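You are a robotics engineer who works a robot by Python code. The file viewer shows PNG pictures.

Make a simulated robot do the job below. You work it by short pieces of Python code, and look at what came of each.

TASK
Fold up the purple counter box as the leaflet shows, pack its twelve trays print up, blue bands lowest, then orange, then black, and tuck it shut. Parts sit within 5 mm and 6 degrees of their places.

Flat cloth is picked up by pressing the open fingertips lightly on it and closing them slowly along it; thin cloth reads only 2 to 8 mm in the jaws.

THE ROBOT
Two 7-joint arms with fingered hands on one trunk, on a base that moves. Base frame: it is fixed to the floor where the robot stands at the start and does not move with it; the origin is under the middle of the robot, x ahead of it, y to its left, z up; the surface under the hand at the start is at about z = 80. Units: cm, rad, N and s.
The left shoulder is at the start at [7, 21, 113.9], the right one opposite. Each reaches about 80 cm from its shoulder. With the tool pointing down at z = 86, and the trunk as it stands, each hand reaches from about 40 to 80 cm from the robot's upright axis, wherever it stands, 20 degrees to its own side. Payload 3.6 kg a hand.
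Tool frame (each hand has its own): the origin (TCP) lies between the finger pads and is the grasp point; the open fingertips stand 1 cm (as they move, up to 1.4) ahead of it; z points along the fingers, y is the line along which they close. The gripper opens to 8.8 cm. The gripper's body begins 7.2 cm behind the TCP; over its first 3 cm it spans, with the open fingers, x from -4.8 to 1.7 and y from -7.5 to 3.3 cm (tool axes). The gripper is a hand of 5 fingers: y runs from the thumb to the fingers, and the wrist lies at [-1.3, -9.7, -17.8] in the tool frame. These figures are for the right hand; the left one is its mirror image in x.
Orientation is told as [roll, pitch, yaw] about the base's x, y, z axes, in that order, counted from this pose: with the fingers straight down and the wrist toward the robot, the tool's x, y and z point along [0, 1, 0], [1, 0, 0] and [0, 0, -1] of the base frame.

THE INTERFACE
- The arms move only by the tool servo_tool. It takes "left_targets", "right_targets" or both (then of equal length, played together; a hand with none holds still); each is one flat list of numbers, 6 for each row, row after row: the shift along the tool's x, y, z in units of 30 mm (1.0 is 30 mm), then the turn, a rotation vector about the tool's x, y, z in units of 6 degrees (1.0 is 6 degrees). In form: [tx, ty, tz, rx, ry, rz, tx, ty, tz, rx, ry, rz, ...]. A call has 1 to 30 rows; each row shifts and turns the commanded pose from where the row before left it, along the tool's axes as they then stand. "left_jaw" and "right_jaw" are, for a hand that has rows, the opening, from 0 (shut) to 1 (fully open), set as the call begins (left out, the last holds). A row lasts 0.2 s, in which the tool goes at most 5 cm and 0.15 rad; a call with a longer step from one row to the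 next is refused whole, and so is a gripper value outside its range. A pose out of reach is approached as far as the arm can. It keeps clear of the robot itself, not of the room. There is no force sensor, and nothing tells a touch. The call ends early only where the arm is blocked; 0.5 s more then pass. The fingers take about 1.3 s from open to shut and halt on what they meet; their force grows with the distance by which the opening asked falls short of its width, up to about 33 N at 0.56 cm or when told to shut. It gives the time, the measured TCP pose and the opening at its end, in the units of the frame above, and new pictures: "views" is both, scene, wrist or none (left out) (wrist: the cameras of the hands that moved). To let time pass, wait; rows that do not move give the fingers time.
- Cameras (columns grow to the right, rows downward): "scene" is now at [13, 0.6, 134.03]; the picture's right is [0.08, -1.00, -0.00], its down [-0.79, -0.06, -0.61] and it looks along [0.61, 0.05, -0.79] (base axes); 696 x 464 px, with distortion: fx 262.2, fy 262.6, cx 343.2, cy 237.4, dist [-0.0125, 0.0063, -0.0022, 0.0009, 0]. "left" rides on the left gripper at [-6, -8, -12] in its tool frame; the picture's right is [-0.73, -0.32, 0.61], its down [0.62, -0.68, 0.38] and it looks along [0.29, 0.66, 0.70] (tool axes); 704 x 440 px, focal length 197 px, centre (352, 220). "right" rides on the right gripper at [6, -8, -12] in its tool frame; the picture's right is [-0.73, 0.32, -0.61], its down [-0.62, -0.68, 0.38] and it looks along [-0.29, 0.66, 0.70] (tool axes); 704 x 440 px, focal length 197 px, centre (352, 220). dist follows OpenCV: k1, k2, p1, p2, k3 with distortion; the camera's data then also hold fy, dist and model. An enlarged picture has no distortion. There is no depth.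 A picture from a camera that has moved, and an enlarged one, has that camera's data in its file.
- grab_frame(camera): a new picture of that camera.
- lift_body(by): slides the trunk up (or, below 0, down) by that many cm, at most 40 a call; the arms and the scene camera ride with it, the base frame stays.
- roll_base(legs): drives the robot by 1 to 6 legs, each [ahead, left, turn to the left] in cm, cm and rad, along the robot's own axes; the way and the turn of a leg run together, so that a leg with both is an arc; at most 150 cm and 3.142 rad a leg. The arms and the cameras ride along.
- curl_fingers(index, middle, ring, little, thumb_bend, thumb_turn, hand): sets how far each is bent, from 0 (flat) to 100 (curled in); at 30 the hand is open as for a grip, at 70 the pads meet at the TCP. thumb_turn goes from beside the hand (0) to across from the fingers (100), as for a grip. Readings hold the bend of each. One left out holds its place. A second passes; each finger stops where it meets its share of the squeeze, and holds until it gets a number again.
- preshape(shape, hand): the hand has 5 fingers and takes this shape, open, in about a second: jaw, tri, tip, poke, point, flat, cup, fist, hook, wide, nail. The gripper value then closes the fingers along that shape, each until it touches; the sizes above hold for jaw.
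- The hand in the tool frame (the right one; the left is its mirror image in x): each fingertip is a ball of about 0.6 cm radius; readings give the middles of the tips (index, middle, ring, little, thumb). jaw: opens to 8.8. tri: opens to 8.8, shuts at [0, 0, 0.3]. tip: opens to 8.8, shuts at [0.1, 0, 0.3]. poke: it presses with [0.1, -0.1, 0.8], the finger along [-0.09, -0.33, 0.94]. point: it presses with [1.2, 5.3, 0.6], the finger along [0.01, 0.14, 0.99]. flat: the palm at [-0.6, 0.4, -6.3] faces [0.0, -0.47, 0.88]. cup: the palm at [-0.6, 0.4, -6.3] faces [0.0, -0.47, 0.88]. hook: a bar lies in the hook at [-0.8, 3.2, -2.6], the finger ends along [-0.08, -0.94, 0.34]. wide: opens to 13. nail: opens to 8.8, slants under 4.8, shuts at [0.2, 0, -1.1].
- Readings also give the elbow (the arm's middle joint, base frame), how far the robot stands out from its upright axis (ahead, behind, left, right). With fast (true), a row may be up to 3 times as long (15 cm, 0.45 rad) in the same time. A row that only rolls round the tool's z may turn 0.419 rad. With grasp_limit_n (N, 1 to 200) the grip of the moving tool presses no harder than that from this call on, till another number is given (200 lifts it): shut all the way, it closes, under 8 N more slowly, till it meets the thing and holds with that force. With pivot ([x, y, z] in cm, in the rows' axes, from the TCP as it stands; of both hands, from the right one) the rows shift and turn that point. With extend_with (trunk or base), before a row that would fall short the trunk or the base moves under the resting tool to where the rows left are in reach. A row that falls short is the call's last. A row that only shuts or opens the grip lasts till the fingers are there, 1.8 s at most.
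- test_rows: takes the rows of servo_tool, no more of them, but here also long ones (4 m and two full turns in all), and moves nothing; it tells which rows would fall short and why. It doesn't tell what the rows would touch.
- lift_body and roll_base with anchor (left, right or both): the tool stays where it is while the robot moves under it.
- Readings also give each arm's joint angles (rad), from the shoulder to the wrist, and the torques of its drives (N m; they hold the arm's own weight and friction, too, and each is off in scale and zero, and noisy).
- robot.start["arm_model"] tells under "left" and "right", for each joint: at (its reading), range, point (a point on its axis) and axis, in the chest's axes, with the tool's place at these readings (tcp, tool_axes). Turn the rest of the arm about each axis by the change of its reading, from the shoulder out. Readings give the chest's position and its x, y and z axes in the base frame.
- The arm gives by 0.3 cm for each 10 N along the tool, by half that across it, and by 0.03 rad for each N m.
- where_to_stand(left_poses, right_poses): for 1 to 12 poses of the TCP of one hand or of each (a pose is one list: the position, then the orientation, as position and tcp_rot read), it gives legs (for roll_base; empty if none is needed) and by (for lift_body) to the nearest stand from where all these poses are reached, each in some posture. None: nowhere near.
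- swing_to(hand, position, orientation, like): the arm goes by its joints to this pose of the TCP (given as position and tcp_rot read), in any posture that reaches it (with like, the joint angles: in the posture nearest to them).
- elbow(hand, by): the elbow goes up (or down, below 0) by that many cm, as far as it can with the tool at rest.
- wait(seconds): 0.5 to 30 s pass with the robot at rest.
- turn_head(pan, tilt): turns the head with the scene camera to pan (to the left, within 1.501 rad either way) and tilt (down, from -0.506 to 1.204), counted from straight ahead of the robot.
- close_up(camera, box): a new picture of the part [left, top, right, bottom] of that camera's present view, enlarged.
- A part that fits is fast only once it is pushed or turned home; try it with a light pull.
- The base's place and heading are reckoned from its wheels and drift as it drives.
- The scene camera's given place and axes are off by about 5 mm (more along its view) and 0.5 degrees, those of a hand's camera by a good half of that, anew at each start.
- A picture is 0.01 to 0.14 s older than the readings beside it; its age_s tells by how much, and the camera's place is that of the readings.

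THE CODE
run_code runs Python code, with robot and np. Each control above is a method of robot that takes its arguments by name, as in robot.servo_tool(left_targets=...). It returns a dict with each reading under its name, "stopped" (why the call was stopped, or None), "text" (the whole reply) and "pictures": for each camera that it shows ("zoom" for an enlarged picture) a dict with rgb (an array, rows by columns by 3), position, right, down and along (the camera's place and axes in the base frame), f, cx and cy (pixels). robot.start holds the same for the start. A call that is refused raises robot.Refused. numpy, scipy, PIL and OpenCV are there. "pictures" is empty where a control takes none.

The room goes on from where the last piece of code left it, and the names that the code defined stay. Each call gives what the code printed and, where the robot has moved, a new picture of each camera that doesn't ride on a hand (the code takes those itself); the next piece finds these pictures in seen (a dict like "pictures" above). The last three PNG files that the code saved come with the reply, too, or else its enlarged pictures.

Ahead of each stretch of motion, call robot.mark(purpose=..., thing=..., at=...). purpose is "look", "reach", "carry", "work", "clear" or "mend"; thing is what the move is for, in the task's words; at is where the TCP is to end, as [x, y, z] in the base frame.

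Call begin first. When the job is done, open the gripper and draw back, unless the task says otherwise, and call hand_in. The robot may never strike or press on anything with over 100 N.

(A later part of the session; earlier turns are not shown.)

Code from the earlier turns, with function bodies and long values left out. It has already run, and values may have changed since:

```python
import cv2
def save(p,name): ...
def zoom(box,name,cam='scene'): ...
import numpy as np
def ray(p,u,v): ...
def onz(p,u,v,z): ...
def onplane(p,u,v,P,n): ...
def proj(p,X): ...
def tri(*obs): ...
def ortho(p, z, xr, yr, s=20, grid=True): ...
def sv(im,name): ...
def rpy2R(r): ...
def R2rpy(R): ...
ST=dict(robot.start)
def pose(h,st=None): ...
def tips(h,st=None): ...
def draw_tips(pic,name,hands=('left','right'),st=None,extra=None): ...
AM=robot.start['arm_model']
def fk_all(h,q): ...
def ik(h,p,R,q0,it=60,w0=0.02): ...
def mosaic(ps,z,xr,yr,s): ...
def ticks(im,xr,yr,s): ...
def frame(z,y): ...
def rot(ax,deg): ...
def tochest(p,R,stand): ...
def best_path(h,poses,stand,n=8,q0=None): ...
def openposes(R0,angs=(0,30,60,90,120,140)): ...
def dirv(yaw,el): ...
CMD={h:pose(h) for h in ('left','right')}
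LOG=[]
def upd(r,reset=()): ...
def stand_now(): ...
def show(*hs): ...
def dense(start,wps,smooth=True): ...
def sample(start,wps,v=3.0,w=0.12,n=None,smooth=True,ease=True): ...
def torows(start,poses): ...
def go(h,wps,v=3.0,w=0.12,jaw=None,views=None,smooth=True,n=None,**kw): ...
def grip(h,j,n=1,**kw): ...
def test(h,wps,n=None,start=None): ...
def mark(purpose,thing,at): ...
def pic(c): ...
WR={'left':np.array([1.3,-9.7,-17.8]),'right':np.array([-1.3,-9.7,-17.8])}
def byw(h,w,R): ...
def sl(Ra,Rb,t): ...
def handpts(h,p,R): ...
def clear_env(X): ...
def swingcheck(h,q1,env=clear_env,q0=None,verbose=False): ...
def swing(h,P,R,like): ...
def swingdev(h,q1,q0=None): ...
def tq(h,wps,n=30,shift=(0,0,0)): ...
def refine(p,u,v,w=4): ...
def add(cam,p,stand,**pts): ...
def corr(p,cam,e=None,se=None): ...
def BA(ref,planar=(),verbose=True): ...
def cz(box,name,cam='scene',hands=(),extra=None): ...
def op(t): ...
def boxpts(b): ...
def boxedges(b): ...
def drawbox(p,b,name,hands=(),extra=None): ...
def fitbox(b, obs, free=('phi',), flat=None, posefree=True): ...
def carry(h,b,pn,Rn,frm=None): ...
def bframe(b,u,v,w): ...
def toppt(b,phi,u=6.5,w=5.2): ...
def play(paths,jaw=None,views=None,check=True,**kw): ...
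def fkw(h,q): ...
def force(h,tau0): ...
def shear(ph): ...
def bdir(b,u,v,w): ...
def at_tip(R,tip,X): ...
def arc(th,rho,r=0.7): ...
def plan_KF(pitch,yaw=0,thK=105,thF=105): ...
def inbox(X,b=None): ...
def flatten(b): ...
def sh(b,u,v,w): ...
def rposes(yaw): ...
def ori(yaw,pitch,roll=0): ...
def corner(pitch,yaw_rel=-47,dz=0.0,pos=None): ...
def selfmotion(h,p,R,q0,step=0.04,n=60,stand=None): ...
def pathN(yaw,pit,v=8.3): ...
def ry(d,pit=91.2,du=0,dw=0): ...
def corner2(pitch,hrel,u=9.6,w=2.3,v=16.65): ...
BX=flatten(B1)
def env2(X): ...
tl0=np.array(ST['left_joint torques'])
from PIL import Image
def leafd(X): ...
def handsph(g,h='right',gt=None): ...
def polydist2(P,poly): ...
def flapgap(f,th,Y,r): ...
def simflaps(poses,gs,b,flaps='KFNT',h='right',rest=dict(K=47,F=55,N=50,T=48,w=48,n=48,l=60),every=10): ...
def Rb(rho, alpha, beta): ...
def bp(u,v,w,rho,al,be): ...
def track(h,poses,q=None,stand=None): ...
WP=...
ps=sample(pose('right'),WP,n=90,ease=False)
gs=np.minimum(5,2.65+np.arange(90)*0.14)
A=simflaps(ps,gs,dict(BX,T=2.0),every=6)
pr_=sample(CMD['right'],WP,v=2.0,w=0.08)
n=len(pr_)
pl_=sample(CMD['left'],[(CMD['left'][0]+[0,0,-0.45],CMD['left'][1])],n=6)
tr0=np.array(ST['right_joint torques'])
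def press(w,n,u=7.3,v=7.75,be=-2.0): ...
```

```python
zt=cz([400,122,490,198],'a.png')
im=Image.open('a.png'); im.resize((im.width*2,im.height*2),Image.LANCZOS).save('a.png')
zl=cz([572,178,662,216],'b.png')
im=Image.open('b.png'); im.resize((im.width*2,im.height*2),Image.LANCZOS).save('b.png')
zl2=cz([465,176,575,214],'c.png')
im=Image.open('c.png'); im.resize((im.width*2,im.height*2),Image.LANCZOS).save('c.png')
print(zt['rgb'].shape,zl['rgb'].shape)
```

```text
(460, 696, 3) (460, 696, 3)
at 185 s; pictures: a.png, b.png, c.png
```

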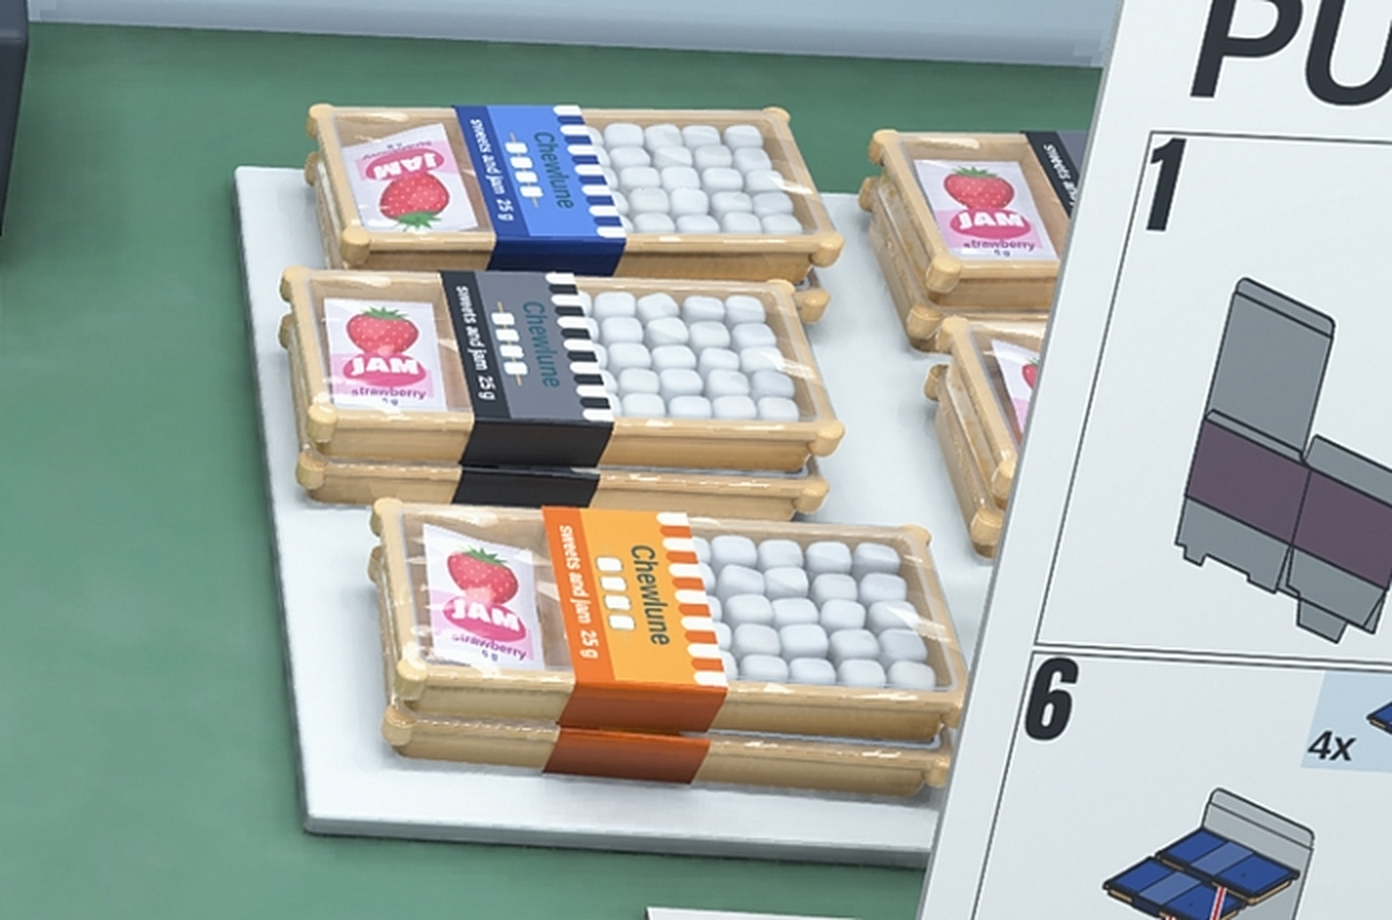

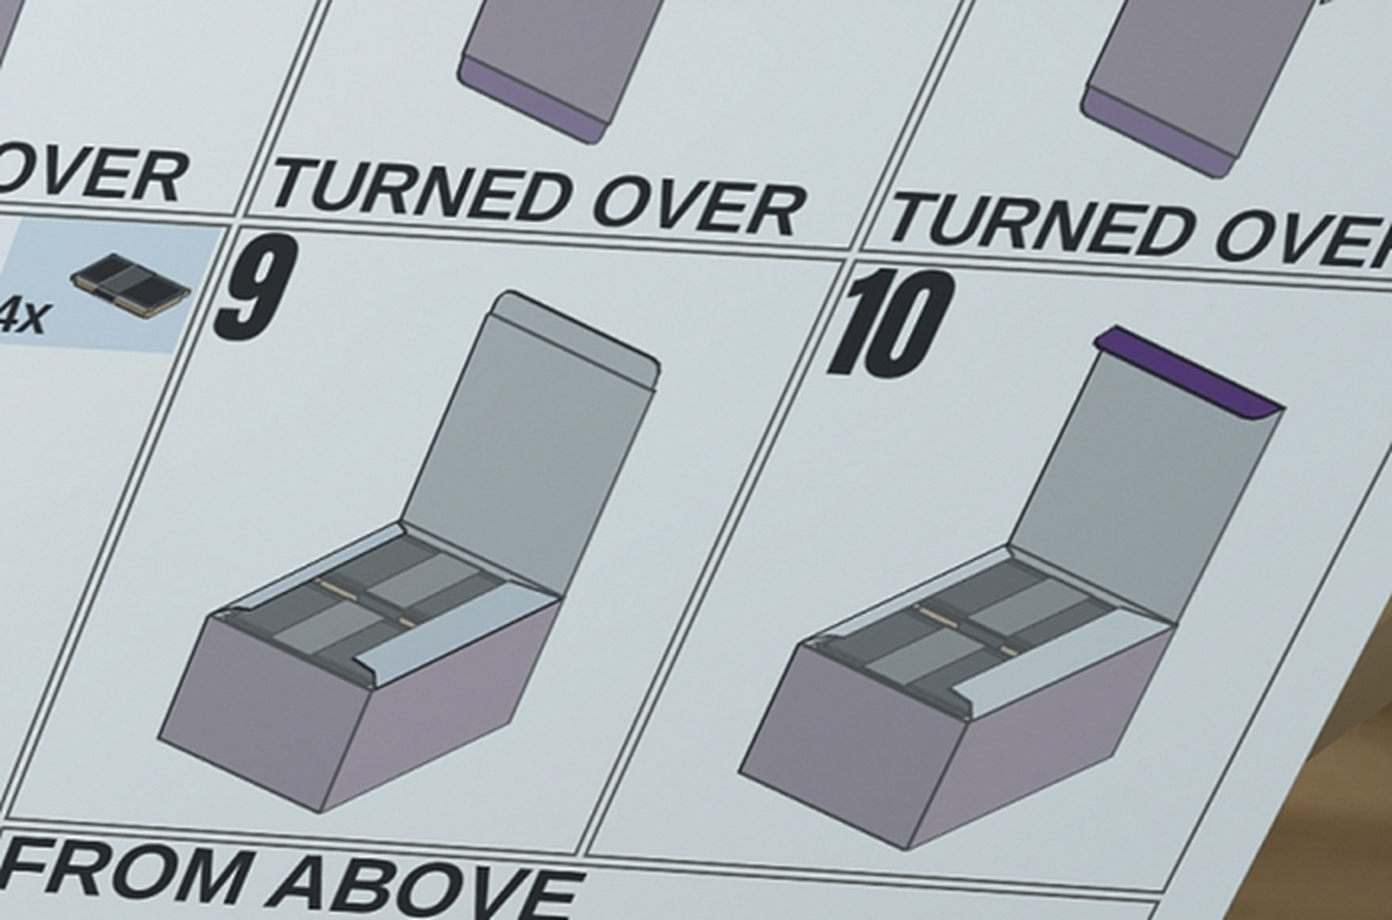

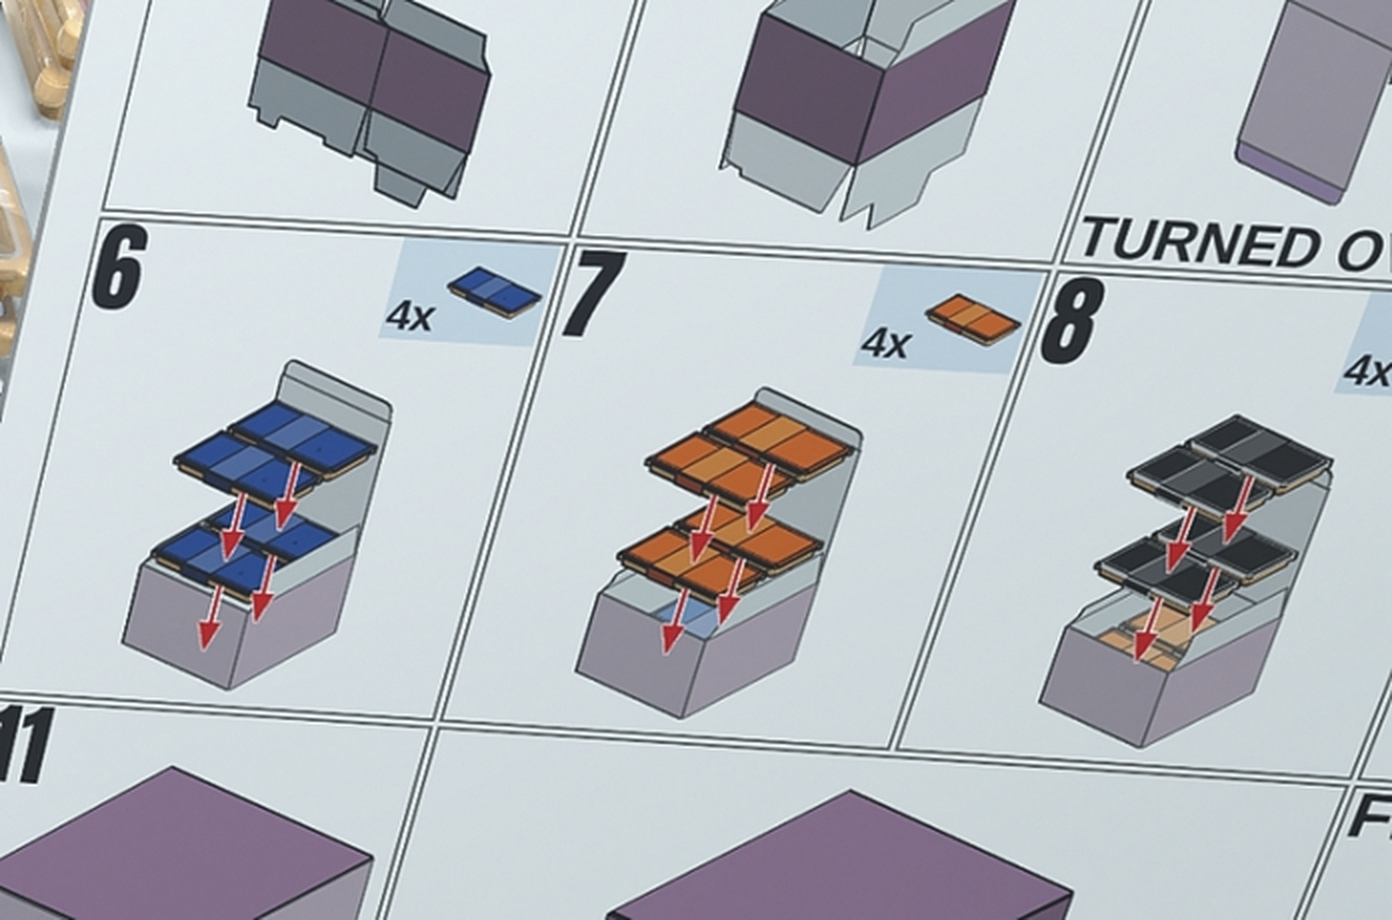

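```python
im=ortho(zt,83.7,(54,88),(-16,7),s=36,grid=False)
for x in range(55,88):
    r_=int(round((88-x)*36)); cv2.line(im,(0,r_),(14 if x%5 else 40,r_),(255,0,0),1)
    if x%5==0: cv2.putText(im,str(x),(42,r_+4),0,0.5,(255,0,0),1)
for y in range(-15,7):
    c_=int(round((7-y)*36)); cv2.line(im,(c_,0),(c_,14 if y%5 else 30),(255,0,0),1)
    if y%5==0: cv2.putText(im,str(y),(c_-8,45),0,0.5,(255,0,0),1)
Image.fromarray(im).save('a.png'); print(im.shape, zt['position'], ST['time'])
# band corners on the orange stack: top near edge, joint, bottom
for nm,(u,v) in dict(top=(573,682),mid=(557,724),low=(543,771),board=(305,818),boardlow=(307,833)).items():
    o,d=ray(zt,u/2,v/2); print(nm,[ (o+d*(x-o[0])/d[0]).round(2) for x in (57.5,58,58.5)], onz(zt,u/2,v/2,80.5).round(2))
```

```text
(1224, 828, 3) [ -4.4   21.84 133.73] 177.5
top [array([57.5 , -0.79, 84.08]), array([58.  , -0.97, 83.68]), array([58.5 , -1.15, 83.28])] [61.97 -2.42 80.5 ]
mid [array([57.5 , -0.75, 82.79]), array([58.  , -0.93, 82.38]), array([58.5 , -1.12, 81.97])] [60.28 -1.77 80.5 ]
low [array([57.5 , -0.8 , 81.31]), array([58.  , -0.98, 80.89]), array([58.5 , -1.17, 80.46])] [58.46 -1.15 80.5 ]
board [array([57.5 ,  4.66, 79.5 ]), array([58.  ,  4.52, 79.06]), array([58.5 ,  4.38, 78.62])] [56.36  4.97 80.5 ]
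boardlow [array([57.5 ,  4.51, 79.01]), array([58.  ,  4.37, 78.56]), array([58.5 ,  4.23, 78.12])] [55.81  4.98 80.5 ]
at 185 s; pictures: a.png
```

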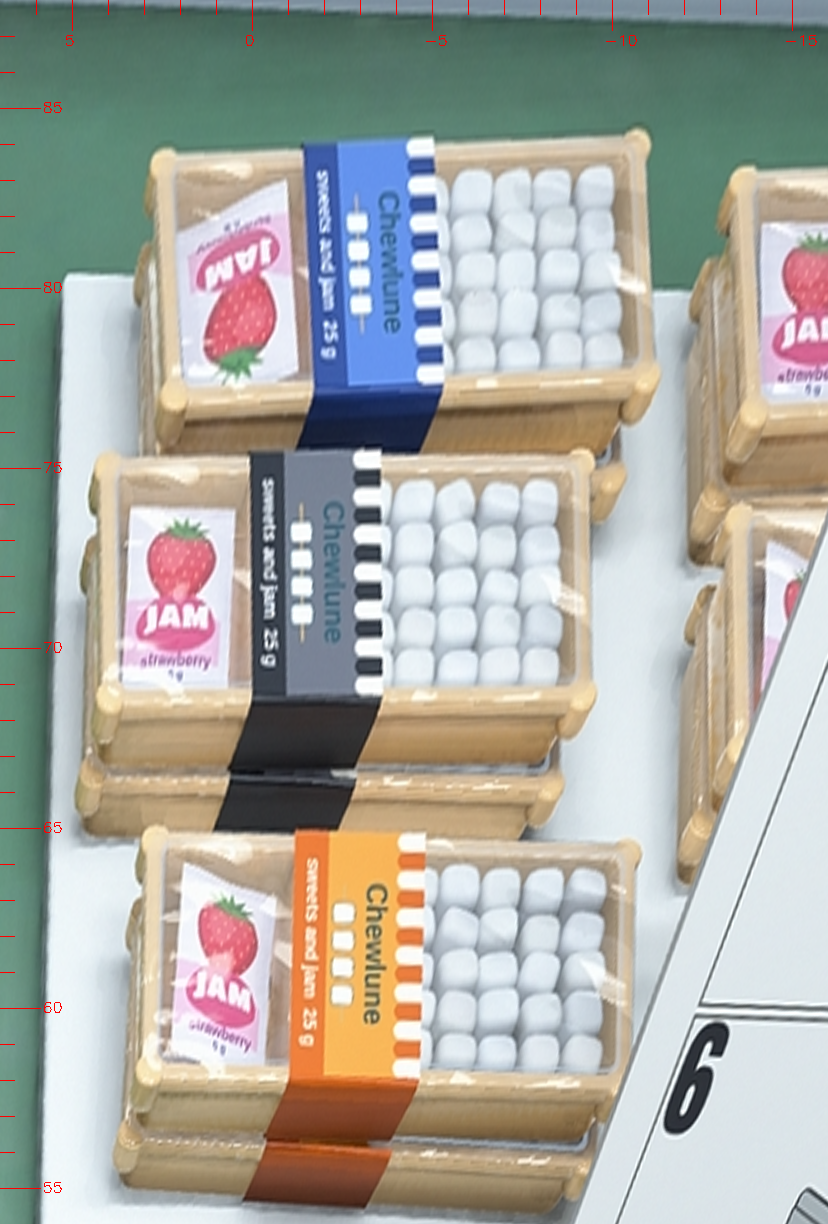

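```python
ps_=corr(pic('scene'),'scene'); S=stand_now(); print(S)
for (u,v) in ((566,866),(585,830),(615,813),(650,810),(770,818),(800,835),(818,862),(822,888)):
    print((u,v),[ (onz(ps_,u/2,v/2,z)[:2]-S[:2]).round(1) for z in (15,25,35)])
print('stool',[onz(ps_,u/2,v/2,z).round(1) for (u,v) in ((1187,680),(1250,627),(1330,790)) for z in (45,60)])
print('shelf low',[onz(ps_,u/2,v/2,z).round(1) for (u,v) in ((440,643),(990,695)) for z in (10,20,30)])
print('shelf mid',[onz(ps_,u/2,v/2,z).round(1) for (u,v) in ((373,577),(1060,635)) for z in (40,50,55)])
print('leg',[onz(ps_,u/2,v/2,0).round(1) for (u,v) in ((447,655),(985,702))])
print([k for k in robot.start.keys()]); print(robot.start['text'][:1500])
print(len(LOG),[ (c,round(s['time']),np.round(s['robot x, y, heading'],1).tolist()) for c,p,s in LOG if c=='scene'][:40])
```

```text
(-16.9, 21.05, -0.008, 113.83)
(566, 866) [array([13.2, 23.4]), array([13.1, 21.5]), array([13.1, 19.6])]
(585, 830) [array([18.8, 20.9]), array([18.3, 19.2]), array([17.8, 17.6])]
(615, 813) [array([21.9, 15.7]), array([21.1, 14.4]), array([20.3, 13.2])]
(650, 810) [array([22.8,  9. ]), array([22. ,  8.3]), array([21.1,  7.6])]
(770, 818) [array([ 23., -14.]), array([ 22.1, -12.7]), array([ 21.2, -11.5])]
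(800, 835) [array([ 20.6, -19.5]), array([ 19.9, -17.8]), array([ 19.3, -16.1])]
(818, 862) [array([ 16.7, -22.5]), array([ 16.3, -20.6]), array([ 16. , -18.6])]
(822, 888) [array([ 12.9, -22.9]), array([ 12.9, -20.9]), array([ 12.9, -18.9])]
stool [array([ 26.7, -58.2,  45. ]), array([ 21.4, -44.7,  60. ]), array([ 36.6, -73.8,  45. ]), array([ 29.7, -57.6,  60. ]), array([ 11.9, -70.4,  45. ]), array([  9.2, -54.8,  60. ])]
shelf low [array([37.1, 84.5, 10. ]), array([33.8, 79.4, 20. ]), array([30.4, 74.3, 30. ]), array([ 33. , -43.9,  10. ]), array([ 30. , -38.6,  20. ]), array([ 27. , -33.3,  30. ])]
shelf mid [array([39.2, 87.3, 40. ]), array([34.5, 80.3, 50. ]), array([32.2, 76.8, 55. ]), array([ 35.4, -43.8,  40. ]), array([ 31.2, -36.8,  50. ]), array([ 29. , -33.3,  55. ])]
leg [array([37.5, 86.6,  0. ]), array([ 34.3, -47.6,   0. ])]
['stopped', 'text', 'time', 'left_position', 'left_tcp_rot', 'left_finger_gap', 'left_shape', 'left_bend', 'left_fingertips', 'left_joint angles', 'left_joint torques', 'left_elbow', 'right_position', 'right_tcp_rot', 'right_finger_gap', 'right_shape', 'right_bend', 'right_fingertips', 'right_joint angles', 'right_joint torques', 'right_elbow', 'trunk travel left (down, up)', 'robot x, y, heading', 'stands out', 'chest position', 'chest axes', 'head pan, tilt', 'pictures', 'arm_model']
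time: 0.0
left_position: [52.27, 19.36, 112.56]
left_tcp_rot: [0.0, 0.001, 0.001]
left_finger_gap: 8.79
left_shape: jaw
left_bend: [30.0, 30.0, 30.0, 30.0, 30.0, 97.0]
left_fingertips: [[-0.49, 4.98, 0.27], [0.92, 5.01, 0.3], [2.24, 5.0, -0.05], [3.63, 4.81, -1.58], [0.0, -4.96, 0.11]]
left_joint angles: [2.082, 0.915, -1.665, 1.923, 1.421, -1.412, 1.026]
left_joint torques: [9.72, -2.55, 5.67, -2.46, -0.51, 0.4, 0.11]
left_elbow: [25.65, 43.57, 123.99]
right_position: [42.29, -21.55, 112.56]
right_tcp_rot: [0.001, 0.003, 0.0]
right_finger_gap: 8.73
right_shape: jaw
right_bend: [30.0, 30.0, 30.0, 30.0, 30.0, 97.0]
right_fingertips: [[0.5, 4.92, 0.18], [-0.96, 4.96, 0.31], [-2.25, 5.02, 0.07], [-3.59, 4.83, -1.58], [0.01, -5.02, 0.08]]
right_joint angles: [-0.108, 2.286, 0.515, 2.283, 1.752, -0.979, 1.098]
right_joint torques: [5.31, 4.0, 4.34, -2.69, -0.2, 0.36, 0.05]
right_elbow: [11.65, -43.13, 134.9]
trunk travel left (down, up): [-67.5, 26.5]
robot x, y, heading: [-0.1, 0.0, -0.001]
stands out: [58.7, 26.7, 50.2, 50.8]
chest position: [0.15, 0.11, 113.91]
chest axes: [[1.0, 0.0, -0.0022], [0.0, 1.0, 0.0], [0.0022, 0.0, 1.0]]
head pan, tilt: [0.079, 0.908]
10 [('scene', 2, [-18.7, 5.0, -0.0]), ('scene', 66, [-16.6, 21.3, -0.0]), ('scene', 178, [-16.6, 21.3, -0.0])]
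at 187 s; pictures: none, as the robot has not moved
```

```python
def rodr(w,t):
    w=np.array(w,float); w=w/np.linalg.norm(w); K=np.array([[0,-w[2],w[1]],[w[2],0,-w[0]],[-w[1],w[0],0]]); t=np.asarray(t,float)[...,None,None]
    return np.eye(3)+np.sin(t)*K+(1-np.cos(t))*(K@K)
def sp1(w,a,b):
    a=a-(a@w)[...,None]*w; b=b-(b@w)[...,None]*w; return np.arctan2(np.cross(a,b)@w,(a*b).sum(-1))
def dec3(R,w1,w2,w3):
    c=np.einsum('i,nij,j->n',w1,R,w3); A_=w1@w3; B_=w1@np.cross(w2,w3); r=np.hypot(A_,B_); ph=np.arctan2(B_,A_); out=[]
    for sg in (1,-1):
        b=ph+sg*np.arccos(np.clip(c/r,-1,1)); Rb_=rodr(w2,b)
        a=sp1(w1,Rb_@w3,R@w3); cc=-sp1(w3,np.einsum('nji,j->ni',Rb_,w1),np.einsum('nji,j->ni',R,w1)); out.append(np.stack([a,b,cc],1))
    return out
ARM={}
for h in ('left','right'):
    m=AM[h]; ax=np.array(m['axis'],float); ax/=np.linalg.norm(ax,axis=1)[:,None]; pt=np.array(m['point'],float); R0=np.array(m['tool_axes']).T
    ARM[h]=dict(ax=ax,pt=pt,R0=R0,at=np.array(m['at']),rg=np.array(m['range']),wr=R0.T@(pt[5]-np.array(m['tcp'])))
def aik(h,p,R,stand,psi=np.radians(np.arange(0,360,5))):
    """all postures: q, elbow, wrist, shoulder (world), joint margin"""
    a=ARM[h]; ax,pt=a['ax'],a['pt']; pc,Rc_=tochest(p,R,stand); W=pc+Rc_@a['wr']; S0=pt[1]; d=np.linalg.norm(W-S0)
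    t4=np.linspace(a['rg'][3,0],a['rg'][3,1],200)-a['at'][3]; V=pt[3]+rodr(ax[3],t4)@(pt[5]-pt[3])-S0; D=np.linalg.norm(V,axis=1); i0=D.argmax()
    if d>D[i0] or d<D[-1]: return None
    t=np.interp(-d,-D[i0:],t4[i0:]); R4=rodr(ax[3],t); v=pt[3]+R4@(pt[5]-pt[3])-S0; e=(W-S0)/d; v/=np.linalg.norm(v)
    Ra=rodr(np.cross(v,e)+1e-12,np.arccos(np.clip(v@e,-1,1))); R123=rodr(e,psi)@Ra; R567=np.transpose(R123@R4,(0,2,1))@(Rc_@a['R0'].T)
    E=S0+R123@(pt[3]-S0); Qs=[]
    for s_ in dec3(R123,*ax[:3]):
        for w_ in dec3(R567,*ax[4:]): Qs.append(np.c_[s_,np.full(len(psi),t),w_]+a['at'])
    Q=np.vstack(Qs); mid=a['rg'].mean(1); Q=(Q-mid+np.pi)%(2*np.pi)-np.pi+mid; mg=np.minimum(Q-a['rg'][:,0],a['rg'][:,1]-Q).min(1)
    Z=rot([0,0,1],np.degrees(stand[2])); c=np.array([stand[0],stand[1],stand[3]])
    return dict(q=Q,E=np.tile(E,(4,1))@Z.T+c,W=Z@W+c,S=Z@S0+c,m=mg,d=d)
s_=aik('left',*pose('left'),stand_now(),np.radians(np.arange(0,360,1.))); i=np.abs(s_['q']-ST['left_joint angles']).max(1).argmin(); print(s_['q'][i],ST['left_joint angles'],s_['E'][i],ST['left_elbow'])
LB=np.array([35,0,81.]); LT=np.array([49.9,0,106.6])
def leafD(X):
    X=np.asarray(X,float); e=LT-LB; n=np.linalg.norm(e); e=e/n; s=np.clip((X-LB)@e,0,n); q=LB+s[...,None]*e; q[...,1]=np.clip(X[...,1],-45,-2.5); return np.linalg.norm(X-q,axis=-1)
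def armclear(s):
    t=np.linspace(0,1,9)[:,None,None]; F_=s['E'][None]*(1-t)+s['W']*t; U_=s['E'][None]*(1-t)+s['S']*t
    c=np.minimum(leafD(F_).min(0)-5.2,leafD(U_).min(0)-6); return np.minimum(c,s['E'][:,2]-92)
def hand_R(head,alpha=0,gam=0):
    # tool y heading; alpha: wrist toward world +y side (about pinch axis); gam: wrist toward the fingers' side
    R=ori(head,0); sg=1 if np.cos(np.radians(head))>0 else -1
    return R@rot([1,0,0],gam)@rot([0,1,0],-alpha*sg)
for hd,al,ga in ((0,15,0),(0,0,13),(180,15,0)): print(hd,al,ga,hand_R(hd,al,ga)@WR['left'])
def score(h,p,R,stand):
    s=aik(h,p,R,stand)
    if s is None: return -9,None
    c=armclear(s); sc=np.minimum(np.minimum(s['m']/0.2,c/3),(59.5-s['d'])/2); i=sc.argmax(); return sc[i],(s['q'][i],s['E'][i],s['m'][i],c[i],s['d'])
PK={'blueFL':((80.7,-4.1),0,10),'blueNR':((61,-20),180,0),'orNL':((61.4,-3.6),0,20),'orMR':((71,-20),0,12),'bkML':((72,-2.6),0,10),'bkFR':((80,-20.5),0,15)}
res=[]
for hd in (-20,-35,-50,-65,-80):
  for y0 in (-10,-5,0,5,10,15):
    for tz in (114,120,126,132):
        st=(3,y0,np.radians(hd),tz); sc=[score('left',np.r_[xy,81.6],hand_R(h_,al),st)[0] for xy,h_,al in PK.values()]
        res.append((min(sc),hd,y0,tz,np.round(sc,1)))
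res.sort(key=lambda r:-r[0])
for r_ in res[:14]: print(r_)
```

```text
[ 1.44  0.63 -1.34  1.52  1.28 -1.1   0.29] [1.443, 0.641, -1.347, 1.531, 1.283, -1.094, 0.298] [ 16.43  57.66 111.05] [16.43, 57.77, 111.3]
0 15 0 [-9.7   5.86 16.86]
0 0 13 [-5.45  1.3  19.53]
180 15 0 [ 9.7   3.35 17.53]
(np.float64(1.0048876070001023), -80, -5, 114, array([2.5, 1.1, 1. , 1.2, 1.7, 2.4]))
(np.float64(1.0001941192900765), -65, -10, 114, array([2.5, 1. , 1.1, 1.2, 2.1, 2.2]))
(np.float64(0.9971044413998765), -80, -5, 126, array([1.5, 1.1, 1. , 1.4, 1.8, 2.5]))
(np.float64(0.9892024213697992), -80, -5, 120, array([2.8, 1.1, 1. , 1.3, 1.7, 2.4]))
(np.float64(0.9380275414256833), -80, 0, 114, array([2.9, 0.9, 1.1, 1.2, 2.1, 2.3]))
(np.float64(0.9133266574560994), -65, -10, 126, array([2.6, 0.9, 1. , 1.2, 1.7, 2.2]))
(np.float64(0.9007682538455142), -80, 0, 126, array([2.1, 0.9, 1.1, 1.3, 1.9, 2.4]))
(np.float64(0.876257248210246), -80, -10, 114, array([2.4, 1.3, 0.9, 1.2, 1.4, 2.5]))
(np.float64(0.852991940482287), -80, -5, 132, array([1.1, 0.9, 1. , 1.3, 1.7, 1.3]))
(np.float64(0.8231801046648624), -80, -10, 120, array([2.6, 1.5, 0.8, 1.4, 1.6, 2.4]))
(np.float64(0.8079532479889086), -80, -10, 126, array([2.2, 1.2, 0.8, 1.2, 1.6, 1.2]))
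(np.float64(0.7744577733578062), -65, -10, 132, array([1.1, 0.8, 1. , 1.3, 1.6, 1.3]))
(np.float64(0.7653993919941304), -65, -5, 126, array([3. , 0.8, 1.1, 1.3, 2.2, 2.2]))
(np.float64(0.6193482169107623), -80, 0, 120, array([2.9, 0.6, 1.1, 1.4, 2. , 2.3]))
at 187 s; pictures: none, as the robot has not moved
```

```python
def hR(h,head,alpha=0,gam=0):
    sg=1 if np.cos(np.radians(head))>0 else -1
    return ori(head,0)@rot([1,0,0],gam)@rot([0,1,0],-alpha*sg)
ST6={'blueFL':(80.7,-4.1),'blueNR':(61,-20),'orNL':(61.4,-3.6),'orMR':(71,-20),'bkML':(72,-2.6),'bkFR':(80,-20.5)}
psi=np.radians(np.arange(0,360,8))
def score(h,p,R,stand):
    s=aik(h,p,R,stand,psi)
    if s is None: return -9,None
    c=armclear(s); sc=np.minimum(np.minimum(s['m']/0.2,c/3),(59.5-s['d'])/2); i=sc.argmax(); return sc[i],(s['q'][i],s['E'][i],s['m'][i],c[i],s['d'])
for h,hds in (('right',(30,45,60,75)),('left',(-30,-45,-60))):
  res=[]
  for hd in hds:
    for y0 in (-20,-10,0,10):
      for tz in (114,122,130):
        st=(3,y0,np.radians(hd),tz); row=[]
        for k,xy in ST6.items():
            opts=[(0,0),(0,15),(0,-15)] if xy[0]>65 else [(0,15),(0,30),(180,0),(180,-12),(180,12)]
            sc=[score(h,np.r_[xy,81.6],hR(h,a,al),st)[0] for a,al in opts]; i=int(np.argmax(sc)); row.append((round(float(sc[i]),1),)+opts[i])
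        res.append((min(r_[0] for r_ in row),hd,y0,tz,row))
  res.sort(key=lambda r:-r[0])
  for r_ in res[:8]: print(h,r_)
```

```text
right (1.5, 75, -10, 122, [(2.8, 0, 0), (1.6, 180, 12), (1.5, 180, -12), (1.5, 0, 0), (1.7, 0, 15), (2.8, 0, 0)])
right (1.4, 75, -10, 130, [(2.1, 0, 0), (1.4, 180, 12), (1.4, 180, -12), (1.5, 0, 15), (1.6, 0, 15), (2.0, 0, 15)])
right (1.4, 75, 0, 122, [(2.9, 0, 15), (1.5, 180, 12), (1.5, 180, 0), (1.4, 0, 15), (2.4, 0, 15), (2.5, 0, 15)])
right (1.3, 75, -20, 130, [(1.5, 0, -15), (1.5, 180, 0), (1.3, 180, -12), (1.4, 0, 15), (1.6, 0, 0), (2.4, 0, 0)])
right (1.3, 75, -10, 114, [(2.7, 0, 0), (1.4, 180, 12), (1.3, 180, -12), (1.3, 0, 0), (1.9, 0, 15), (2.5, 0, 15)])
right (1.3, 75, 0, 114, [(3.1, 0, 15), (1.3, 180, 12), (1.3, 180, 12), (1.3, 0, 15), (2.7, 0, 15), (2.3, 0, 15)])
right (1.2, 60, -10, 114, [(1.9, 0, -15), (1.3, 180, 0), (1.2, 180, -12), (1.2, 0, 0), (1.4, 0, 0), (2.3, 0, 15)])
right (1.2, 60, 0, 114, [(2.7, 0, 15), (1.3, 180, 12), (1.3, 0, 30), (1.2, 0, 0), (2.2, 0, 15), (2.2, 0, 0)])
left (1.3, -60, -20, 130, [(1.6, 0, -15), (1.3, 180, 12), (1.3, 0, 30), (1.3, 0, 0), (1.4, 0, 15), (2.2, 0, 0)])
left (1.2, -60, -20, 114, [(2.3, 0, -15), (1.3, 180, 12), (1.6, 0, 30), (1.2, 0, -15), (1.6, 0, 15), (2.2, 0, 0)])
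left (1.2, -60, -10, 130, [(1.9, 0, 0), (1.2, 180, 12), (1.8, 0, 30), (1.3, 0, -15), (2.1, 0, 15), (1.6, 0, 15)])
left (1.1, -60, -10, 122, [(2.5, 0, 15), (1.1, 180, 12), (1.9, 0, 30), (1.1, 0, -15), (2.2, 0, 15), (1.9, 0, 0)])
left (0.9, -60, 0, 122, [(3.7, 0, 15), (0.9, 180, 12), (2.0, 0, 30), (1.1, 0, 0), (2.9, 0, 15), (1.7, 0, 15)])
left (0.8, -60, -10, 114, [(2.8, 0, 15), (0.8, 180, 12), (2.0, 0, 30), (1.2, 0, 0), (2.6, 0, 15), (1.2, 0, 15)])
left (0.7, -45, -20, 122, [(1.7, 0, 15), (0.7, 180, 12), (1.8, 0, 30), (0.7, 0, -15), (1.9, 0, 15), (1.4, 0, -15)])
left (0.7, -45, -20, 130, [(1.0, 0, -15), (0.7, 180, 12), (1.8, 0, 30), (1.0, 0, 0), (1.6, 0, 15), (1.1, 0, 15)])
at 187 s; pictures: none, as the robot has not moved
```

```python
def best2(h,p,R,st):
    s=aik(h,p,R,st,np.radians(np.arange(0,360,4)))
    if s is None: return 'far'
    c=armclear(s); sc=np.minimum(np.minimum(s['m']/0.2,c/3),(59.5-s['d'])/2); out=''
    for sg in (-1,1):
        k=np.where(s['q'][:,5]*sg>0)[0]; i=k[sc[k].argmax()]; ok=k[(s['m'][k]>0.03)&(c[k]>1.5)]
        out+=' | %4.1f q %s E %s n%d'%(sc[i],s['q'][i].round(1),s['E'][i].round(0),len(ok))
    return 'd %.0f'%s['d']+out
for st in ((3,0,np.radians(70),122),(3,4,np.radians(55),120)):
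  print(st)
  for k,a,al in (('blueFL',0,0),('blueNR',180,8),('orNL',180,0),('orMR',0,8),('bkML',0,0),('bkFR',0,0)):
    print(k,best2('right',np.r_[ST6[k],81.6],hR('right',a,al),st))
  for bx,by in ((50,22),(56,22),(60,24)):
    print('B',bx,by,best2('right',np.array([bx-4,by,82.]),hR('right',0,0,13),st))
    print('A',bx,by,best2('right',np.array([bx+4,by,82.]),hR('right',180,0,13),st))
    print('Bup',bx,by,best2('right',np.array([bx-2,by,97.]),hR('right',0,0,5),st))
```

```text
(3, 0, np.float64(1.2217304763960306), 122)
blueFL d 51 |  2.8 q [-0.5  1.7 -0.8  1.3  0.4 -0.2  2.4] E [ 55.  -8. 124.] n50 |  2.3 q [ 0.8  1.7 -1.8  1.3 -2.4  0.3 -1.3] E [ 54. -12. 122.] n43
blueNR d 53 |  0.5 q [ 1.3  1.   2.5  1.1 -2.4 -1.3  2.5] E [ 55.   2. 116.] n13 |  1.4 q [-0.8  1.7 -0.9  1.1 -0.2  1.1 -0.1] E [ 55.  -9. 122.] n33
orNL d 51 |  1.0 q [ 0.   1.7 -1.1  1.3  2.5 -1.2 -2.8] E [ 54. -10. 122.] n18 |  1.4 q [-0.8  1.8 -0.5  1.3 -0.3  1.1  0.2] E [ 55.  -6. 124.] n23
orMR d 46 |  1.4 q [ 2.   1.2  2.2  1.6 -0.6 -0.7 -2.5] E [ 56.  -4. 124.] n30 |  1.4 q [2.  1.2 2.2 1.6 2.5 0.7 0.7] E [ 56.  -4. 124.] n28
bkML d 44 |  1.6 q [ 1.4  0.5  2.2  1.7 -0.5 -0.9 -1.6] E [ 49.  17. 115.] n54 |  1.1 q [1.5 0.6 2.3 1.7 2.6 0.8 1.4] E [ 51.  15. 118.] n34
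bkFR d 55 |  2.3 q [ 2.4  1.5  2.   1.  -1.4 -0.4 -1.9] E [ 54. -10. 121.] n16 |  2.3 q [2.4 1.5 2.  1.  1.8 0.4 1.3] E [ 54. -10. 121.] n16
B 50 22 d 34 |  0.7 q [ 1.6  1.1 -2.4  2.2  0.8 -1.3  2.5] E [ 55.   4. 120.] n4 |  0.7 q [ 1.6  1.1 -2.4  2.2 -2.4  1.3 -0.6] E [ 55.   4. 120.] n4
A 50 22 d 47 |  2.0 q [ 1.4  1.3 -2.   1.6  2.  -1.  -1.9] E [ 56.  -0. 119.] n16 |  2.0 q [ 1.4  1.3 -2.   1.6 -1.1  1.   1.3] E [ 56.  -0. 119.] n16
Bup 50 22 d 27 |  0.5 q [-0.6  2.5  0.   2.4  1.1 -1.   2.7] E [ 49.   7. 140.] n7 |  0.5 q [-0.6  2.5  0.   2.4 -2.   1.  -0.5] E [ 49.   7. 140.] n7
B 56 22 d 37 |  1.1 q [ 1.6  1.3 -2.4  2.   0.8 -1.2  2.3] E [ 56.   0. 120.] n10 |  1.1 q [ 1.6  1.3 -2.4  2.  -2.3  1.2 -0.8] E [ 56.   0. 120.] n10
A 56 22 d 51 |  1.6 q [ 1.5  1.2 -2.1  1.3  2.2 -1.1 -2.1] E [ 56.   2. 119.] n10 |  1.6 q [ 1.5  1.2 -2.1  1.3 -0.9  1.1  1. ] E [ 56.   2. 119.] n17
Bup 56 22 d 31 |  1.2 q [-0.5  2.3 -0.1  2.3  1.1 -1.   2.4] E [ 51.   3. 138.] n14 |  1.2 q [-0.5  2.3 -0.1  2.3 -2.   1.  -0.7] E [ 51.   3. 138.] n14
B 60 24 d 40 |  1.4 q [ 1.5  1.3 -2.1  1.9  0.9 -1.1  2.1] E [ 56.   0. 119.] n15 |  1.4 q [ 1.5  1.3 -2.1  1.9 -2.3  1.1 -1. ] E [ 56.   0. 119.] n15
A 60 24 d 55 |  1.2 q [ 1.5  1.  -2.3  1.   2.4 -1.2 -2.3] E [ 55.   7. 119.] n11 |  1.2 q [ 1.5  1.  -2.3  1.  -0.7  1.2  0.8] E [ 55.   7. 119.] n16
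Bup 60 24 d 35 |  1.9 q [-0.6  2.2 -0.   2.1  1.2 -1.   2.2] E [ 53.   2. 136.] n19 |  1.9 q [-0.6  2.2 -0.   2.1 -2.   1.  -0.9] E [ 53.   2. 136.] n19
(3, 4, np.float64(0.9599310885968813), 120)
blueFL d 51 |  2.1 q [ 1.4  0.4  2.1  1.3 -0.8 -0.7 -1.3] E [ 51.  11. 113.] n40 |  2.1 q [1.4 0.4 2.1 1.3 2.3 0.7 1.9] E [ 51.  11. 113.] n40
blueNR d 53 |  0.8 q [ 1.6  0.8  2.4  1.2 -2.6 -1.2  2.6] E [ 55.  -0. 118.] n14 |  1.0 q [-0.9  1.8 -0.4  1.2 -0.5  1.2  0.1] E [ 53. -14. 122.] n22
orNL d 51 |  0.5 q [ 1.6  0.5  2.4  1.3 -2.4 -1.3  2.7] E [ 53.   8. 120.] n6 |  0.5 q [ 1.6  0.5  2.4  1.3  0.8  1.3 -0.4] E [ 53.   8. 120.] n6
orMR d 46 |  1.3 q [ 1.7  0.8  2.3  1.6 -0.7 -0.7 -2.2] E [ 55.  -1. 121.] n29 |  1.3 q [1.7 0.8 2.3 1.6 2.5 0.7 0.9] E [ 55.  -1. 121.] n28
bkML d 43 |  1.5 q [-0.8  2.  -0.4  1.7  0.2 -0.5  2.7] E [ 53.  -9. 127.] n44 |  1.4 q [1.4 0.2 2.2 1.7 2.6 0.9 1.6] E [ 48.  16. 115.] n35
bkFR d 54 |  1.9 q [-0.7  1.7 -0.6  1.1 -1.9 -0.1 -1.7] E [ 51. -17. 121.] n28 |  1.9 q [-0.7  1.7 -0.6  1.1  1.3  0.1  1.4] E [ 51. -17. 121.] n28
B 50 22 d 34 |  0.7 q [ 1.6  0.9 -2.3  2.1  0.9 -1.3  2.5] E [ 55.   2. 119.] n5 |  0.7 q [ 1.6  0.9 -2.3  2.1 -2.3  1.3 -0.7] E [ 55.   2. 119.] n5
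A 50 22 d 48 |  1.9 q [ 1.6  1.  -2.2  1.5  2.1 -1.  -1.9] E [ 55.  -0. 118.] n11 |  1.9 q [ 1.6  1.  -2.2  1.5 -1.   1.   1.2] E [ 55.  -0. 118.] n14
Bup 50 22 d 28 |  0.7 q [-0.8  2.4  0.5  2.3  1.2 -1.2  2.5] E [ 51.   2. 135.] n4 |  0.7 q [-0.8  2.4  0.5  2.3 -1.9  1.2 -0.7] E [ 51.   2. 135.] n4
B 56 22 d 37 |  1.1 q [ 1.7  1.  -2.4  2.   0.9 -1.2  2.3] E [ 55.  -1. 120.] n7 |  1.1 q [ 1.7  1.  -2.4  2.  -2.2  1.2 -0.9] E [ 55.  -1. 120.] n7
A 56 22 d 52 |  1.5 q [ 1.6  0.9 -2.3  1.2  2.3 -1.1 -2.2] E [ 55.   2. 118.] n8 |  1.5 q [ 1.6  0.9 -2.3  1.2 -0.9  1.1  1. ] E [ 55.   2. 118.] n13
Bup 56 22 d 32 |  1.1 q [-0.8  2.3  0.4  2.2  1.2 -1.2  2.2] E [ 52.  -2. 133.] n9 |  1.1 q [-0.8  2.3  0.4  2.2 -2.   1.2 -0.9] E [ 52.  -2. 133.] n9
B 60 24 d 41 |  1.4 q [ 1.6  1.  -2.2  1.8  1.  -1.1  2.1] E [ 55.  -1. 119.] n8 |  1.4 q [ 1.6  1.  -2.2  1.8 -2.2  1.1 -1. ] E [ 55.  -1. 119.] n8
A 60 24 d 56 |  0.9 q [ 1.5  0.7 -2.3  0.9  2.5 -1.2 -2.3] E [ 53.   6. 117.] n9 |  0.9 q [ 1.5  0.7 -2.3  0.9 -0.7  1.2  0.8] E [ 53.   6. 117.] n12
Bup 60 24 d 36 |  1.2 q [-0.8  2.3  0.5  2.   1.2 -1.2  2.1] E [ 53.  -1. 132.] n10 |  1.2 q [-0.8  2.3  0.5  2.  -1.9  1.2 -1. ] E [ 53.  -1. 132.] n10
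at 187 s; pictures: none, as the robot has not moved
```

```python
XM={-50:2.3,-60:2.7,-75:4.3,-90:7}
PKL={'blueFL':(0,8,0),'blueNR':(180,12,3),'orNL':(0,22,0),'orNLf':(180,10,3),'orMR':(0,10,0),'bkML':(0,8,0),'bkFR':(0,10,0)}
res=[]
for hd in XM:
  for y0 in (-10,-5,0,5,10,15,20):
    for tz in (110,116,122,128):
        st=(XM[hd],y0,np.radians(hd),tz); row=[round(float(score('left',np.r_[ST6[k.rstrip('f')],81.6],hR('left',*v),st)[0]),1) for k,v in PKL.items()]
        bxs=[]
        for bx,by in ((52,20),(60,20)):
            bxs.append(round(float(min(score('left',np.array([bx-4,by,82.]),hR('left',0,8,13),st)[0],score('left',np.array([bx+4,by,82.]),hR('left',180,12,16),st)[0],score('left',np.array([bx-2,by,96.]),hR('left',0,8,5),st)[0])),1))
        res.append((min(row[0],row[1],max(row[2:4]),*row[4:],max(bxs)),hd,y0,tz,row,bxs))
res.sort(key=lambda r:-r[0])
for r_ in res[:22]: print(r_)
```

```text
(1.5, -75, 0, 116, [3.4, 1.8, 1.3, 2.0, 1.5, 2.4, 2.0], [0.8, 1.5])
(1.5, -75, 0, 128, [2.6, 1.8, 1.3, 2.1, 1.5, 2.0, 2.3], [0.7, 1.6])
(1.4, -75, 5, 122, [3.7, 1.4, 1.3, 2.1, 1.4, 2.6, 2.2], [0.4, 1.4])
(1.3, -75, 0, 122, [3.0, 1.6, 1.3, 2.2, 1.3, 2.3, 2.3], [0.8, 1.9])
(1.2, -60, -10, 128, [2.1, 1.5, 1.3, 1.3, 1.2, 1.8, 2.0], [1.5, 0.5])
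(1.2, -60, -5, 128, [2.3, 1.4, 1.3, 1.5, 1.2, 2.2, 1.4], [1.7, 1.6])
(1.2, -75, 5, 110, [3.3, 1.6, 0.8, 1.7, 1.3, 2.4, 1.7], [0.3, 1.2])
(1.1, -60, 0, 122, [3.4, 1.2, 1.3, 1.0, 1.1, 2.6, 1.7], [0.6, 1.7])
(1.1, -75, 5, 128, [3.0, 1.7, 1.3, 2.0, 1.5, 2.4, 1.5], [0.6, 1.1])
(1.0, -60, -5, 110, [3.3, 1.2, 1.2, 1.3, 1.0, 2.6, 1.1], [1.1, 1.3])
(1.0, -60, -5, 122, [3.0, 1.2, 1.3, 0.9, 1.0, 2.4, 1.7], [1.3, 1.7])
(1.0, -75, -5, 116, [3.0, 2.1, 1.2, 1.9, 1.4, 2.0, 2.7], [-0.1, 1.0])
(1.0, -75, 5, 116, [3.7, 1.0, 1.3, 2.0, 1.5, 2.7, 1.6], [0.2, 1.2])
(0.9, -50, -10, 128, [1.6, 1.1, 1.3, 1.1, 0.9, 2.0, 0.9], [2.0, 0.7])
(0.9, -50, -5, 122, [3.0, 0.9, 1.3, 1.0, 0.9, 2.5, 1.2], [0.9, 1.8])
(0.9, -60, -10, 110, [2.7, 1.4, 1.3, 1.2, 0.9, 2.3, 1.8], [0.6, 1.0])
(0.9, -60, -10, 122, [2.6, 1.2, 1.3, 1.2, 0.9, 2.0, 1.8], [1.7, 1.4])
(0.9, -60, -5, 116, [3.1, 0.9, 1.3, 1.7, 0.9, 2.4, 1.1], [1.1, 1.7])
(0.9, -60, 0, 116, [3.6, 0.9, 1.3, 1.5, 1.0, 2.7, 1.4], [0.4, 1.5])
(0.9, -60, 5, 122, [3.2, 0.9, 1.3, 1.1, 1.0, 2.8, 0.9], [-9.0, 1.2])
(0.9, -75, -5, 128, [1.9, 1.9, 1.2, 0.6, 1.5, 1.6, 2.8], [0.5, 0.9])
(0.9, -75, 10, 122, [3.0, 1.3, 1.3, 1.4, 1.4, 2.7, 1.9], [-9.0, 0.9])
at 187 s; pictures: none, as the robot has not moved
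```

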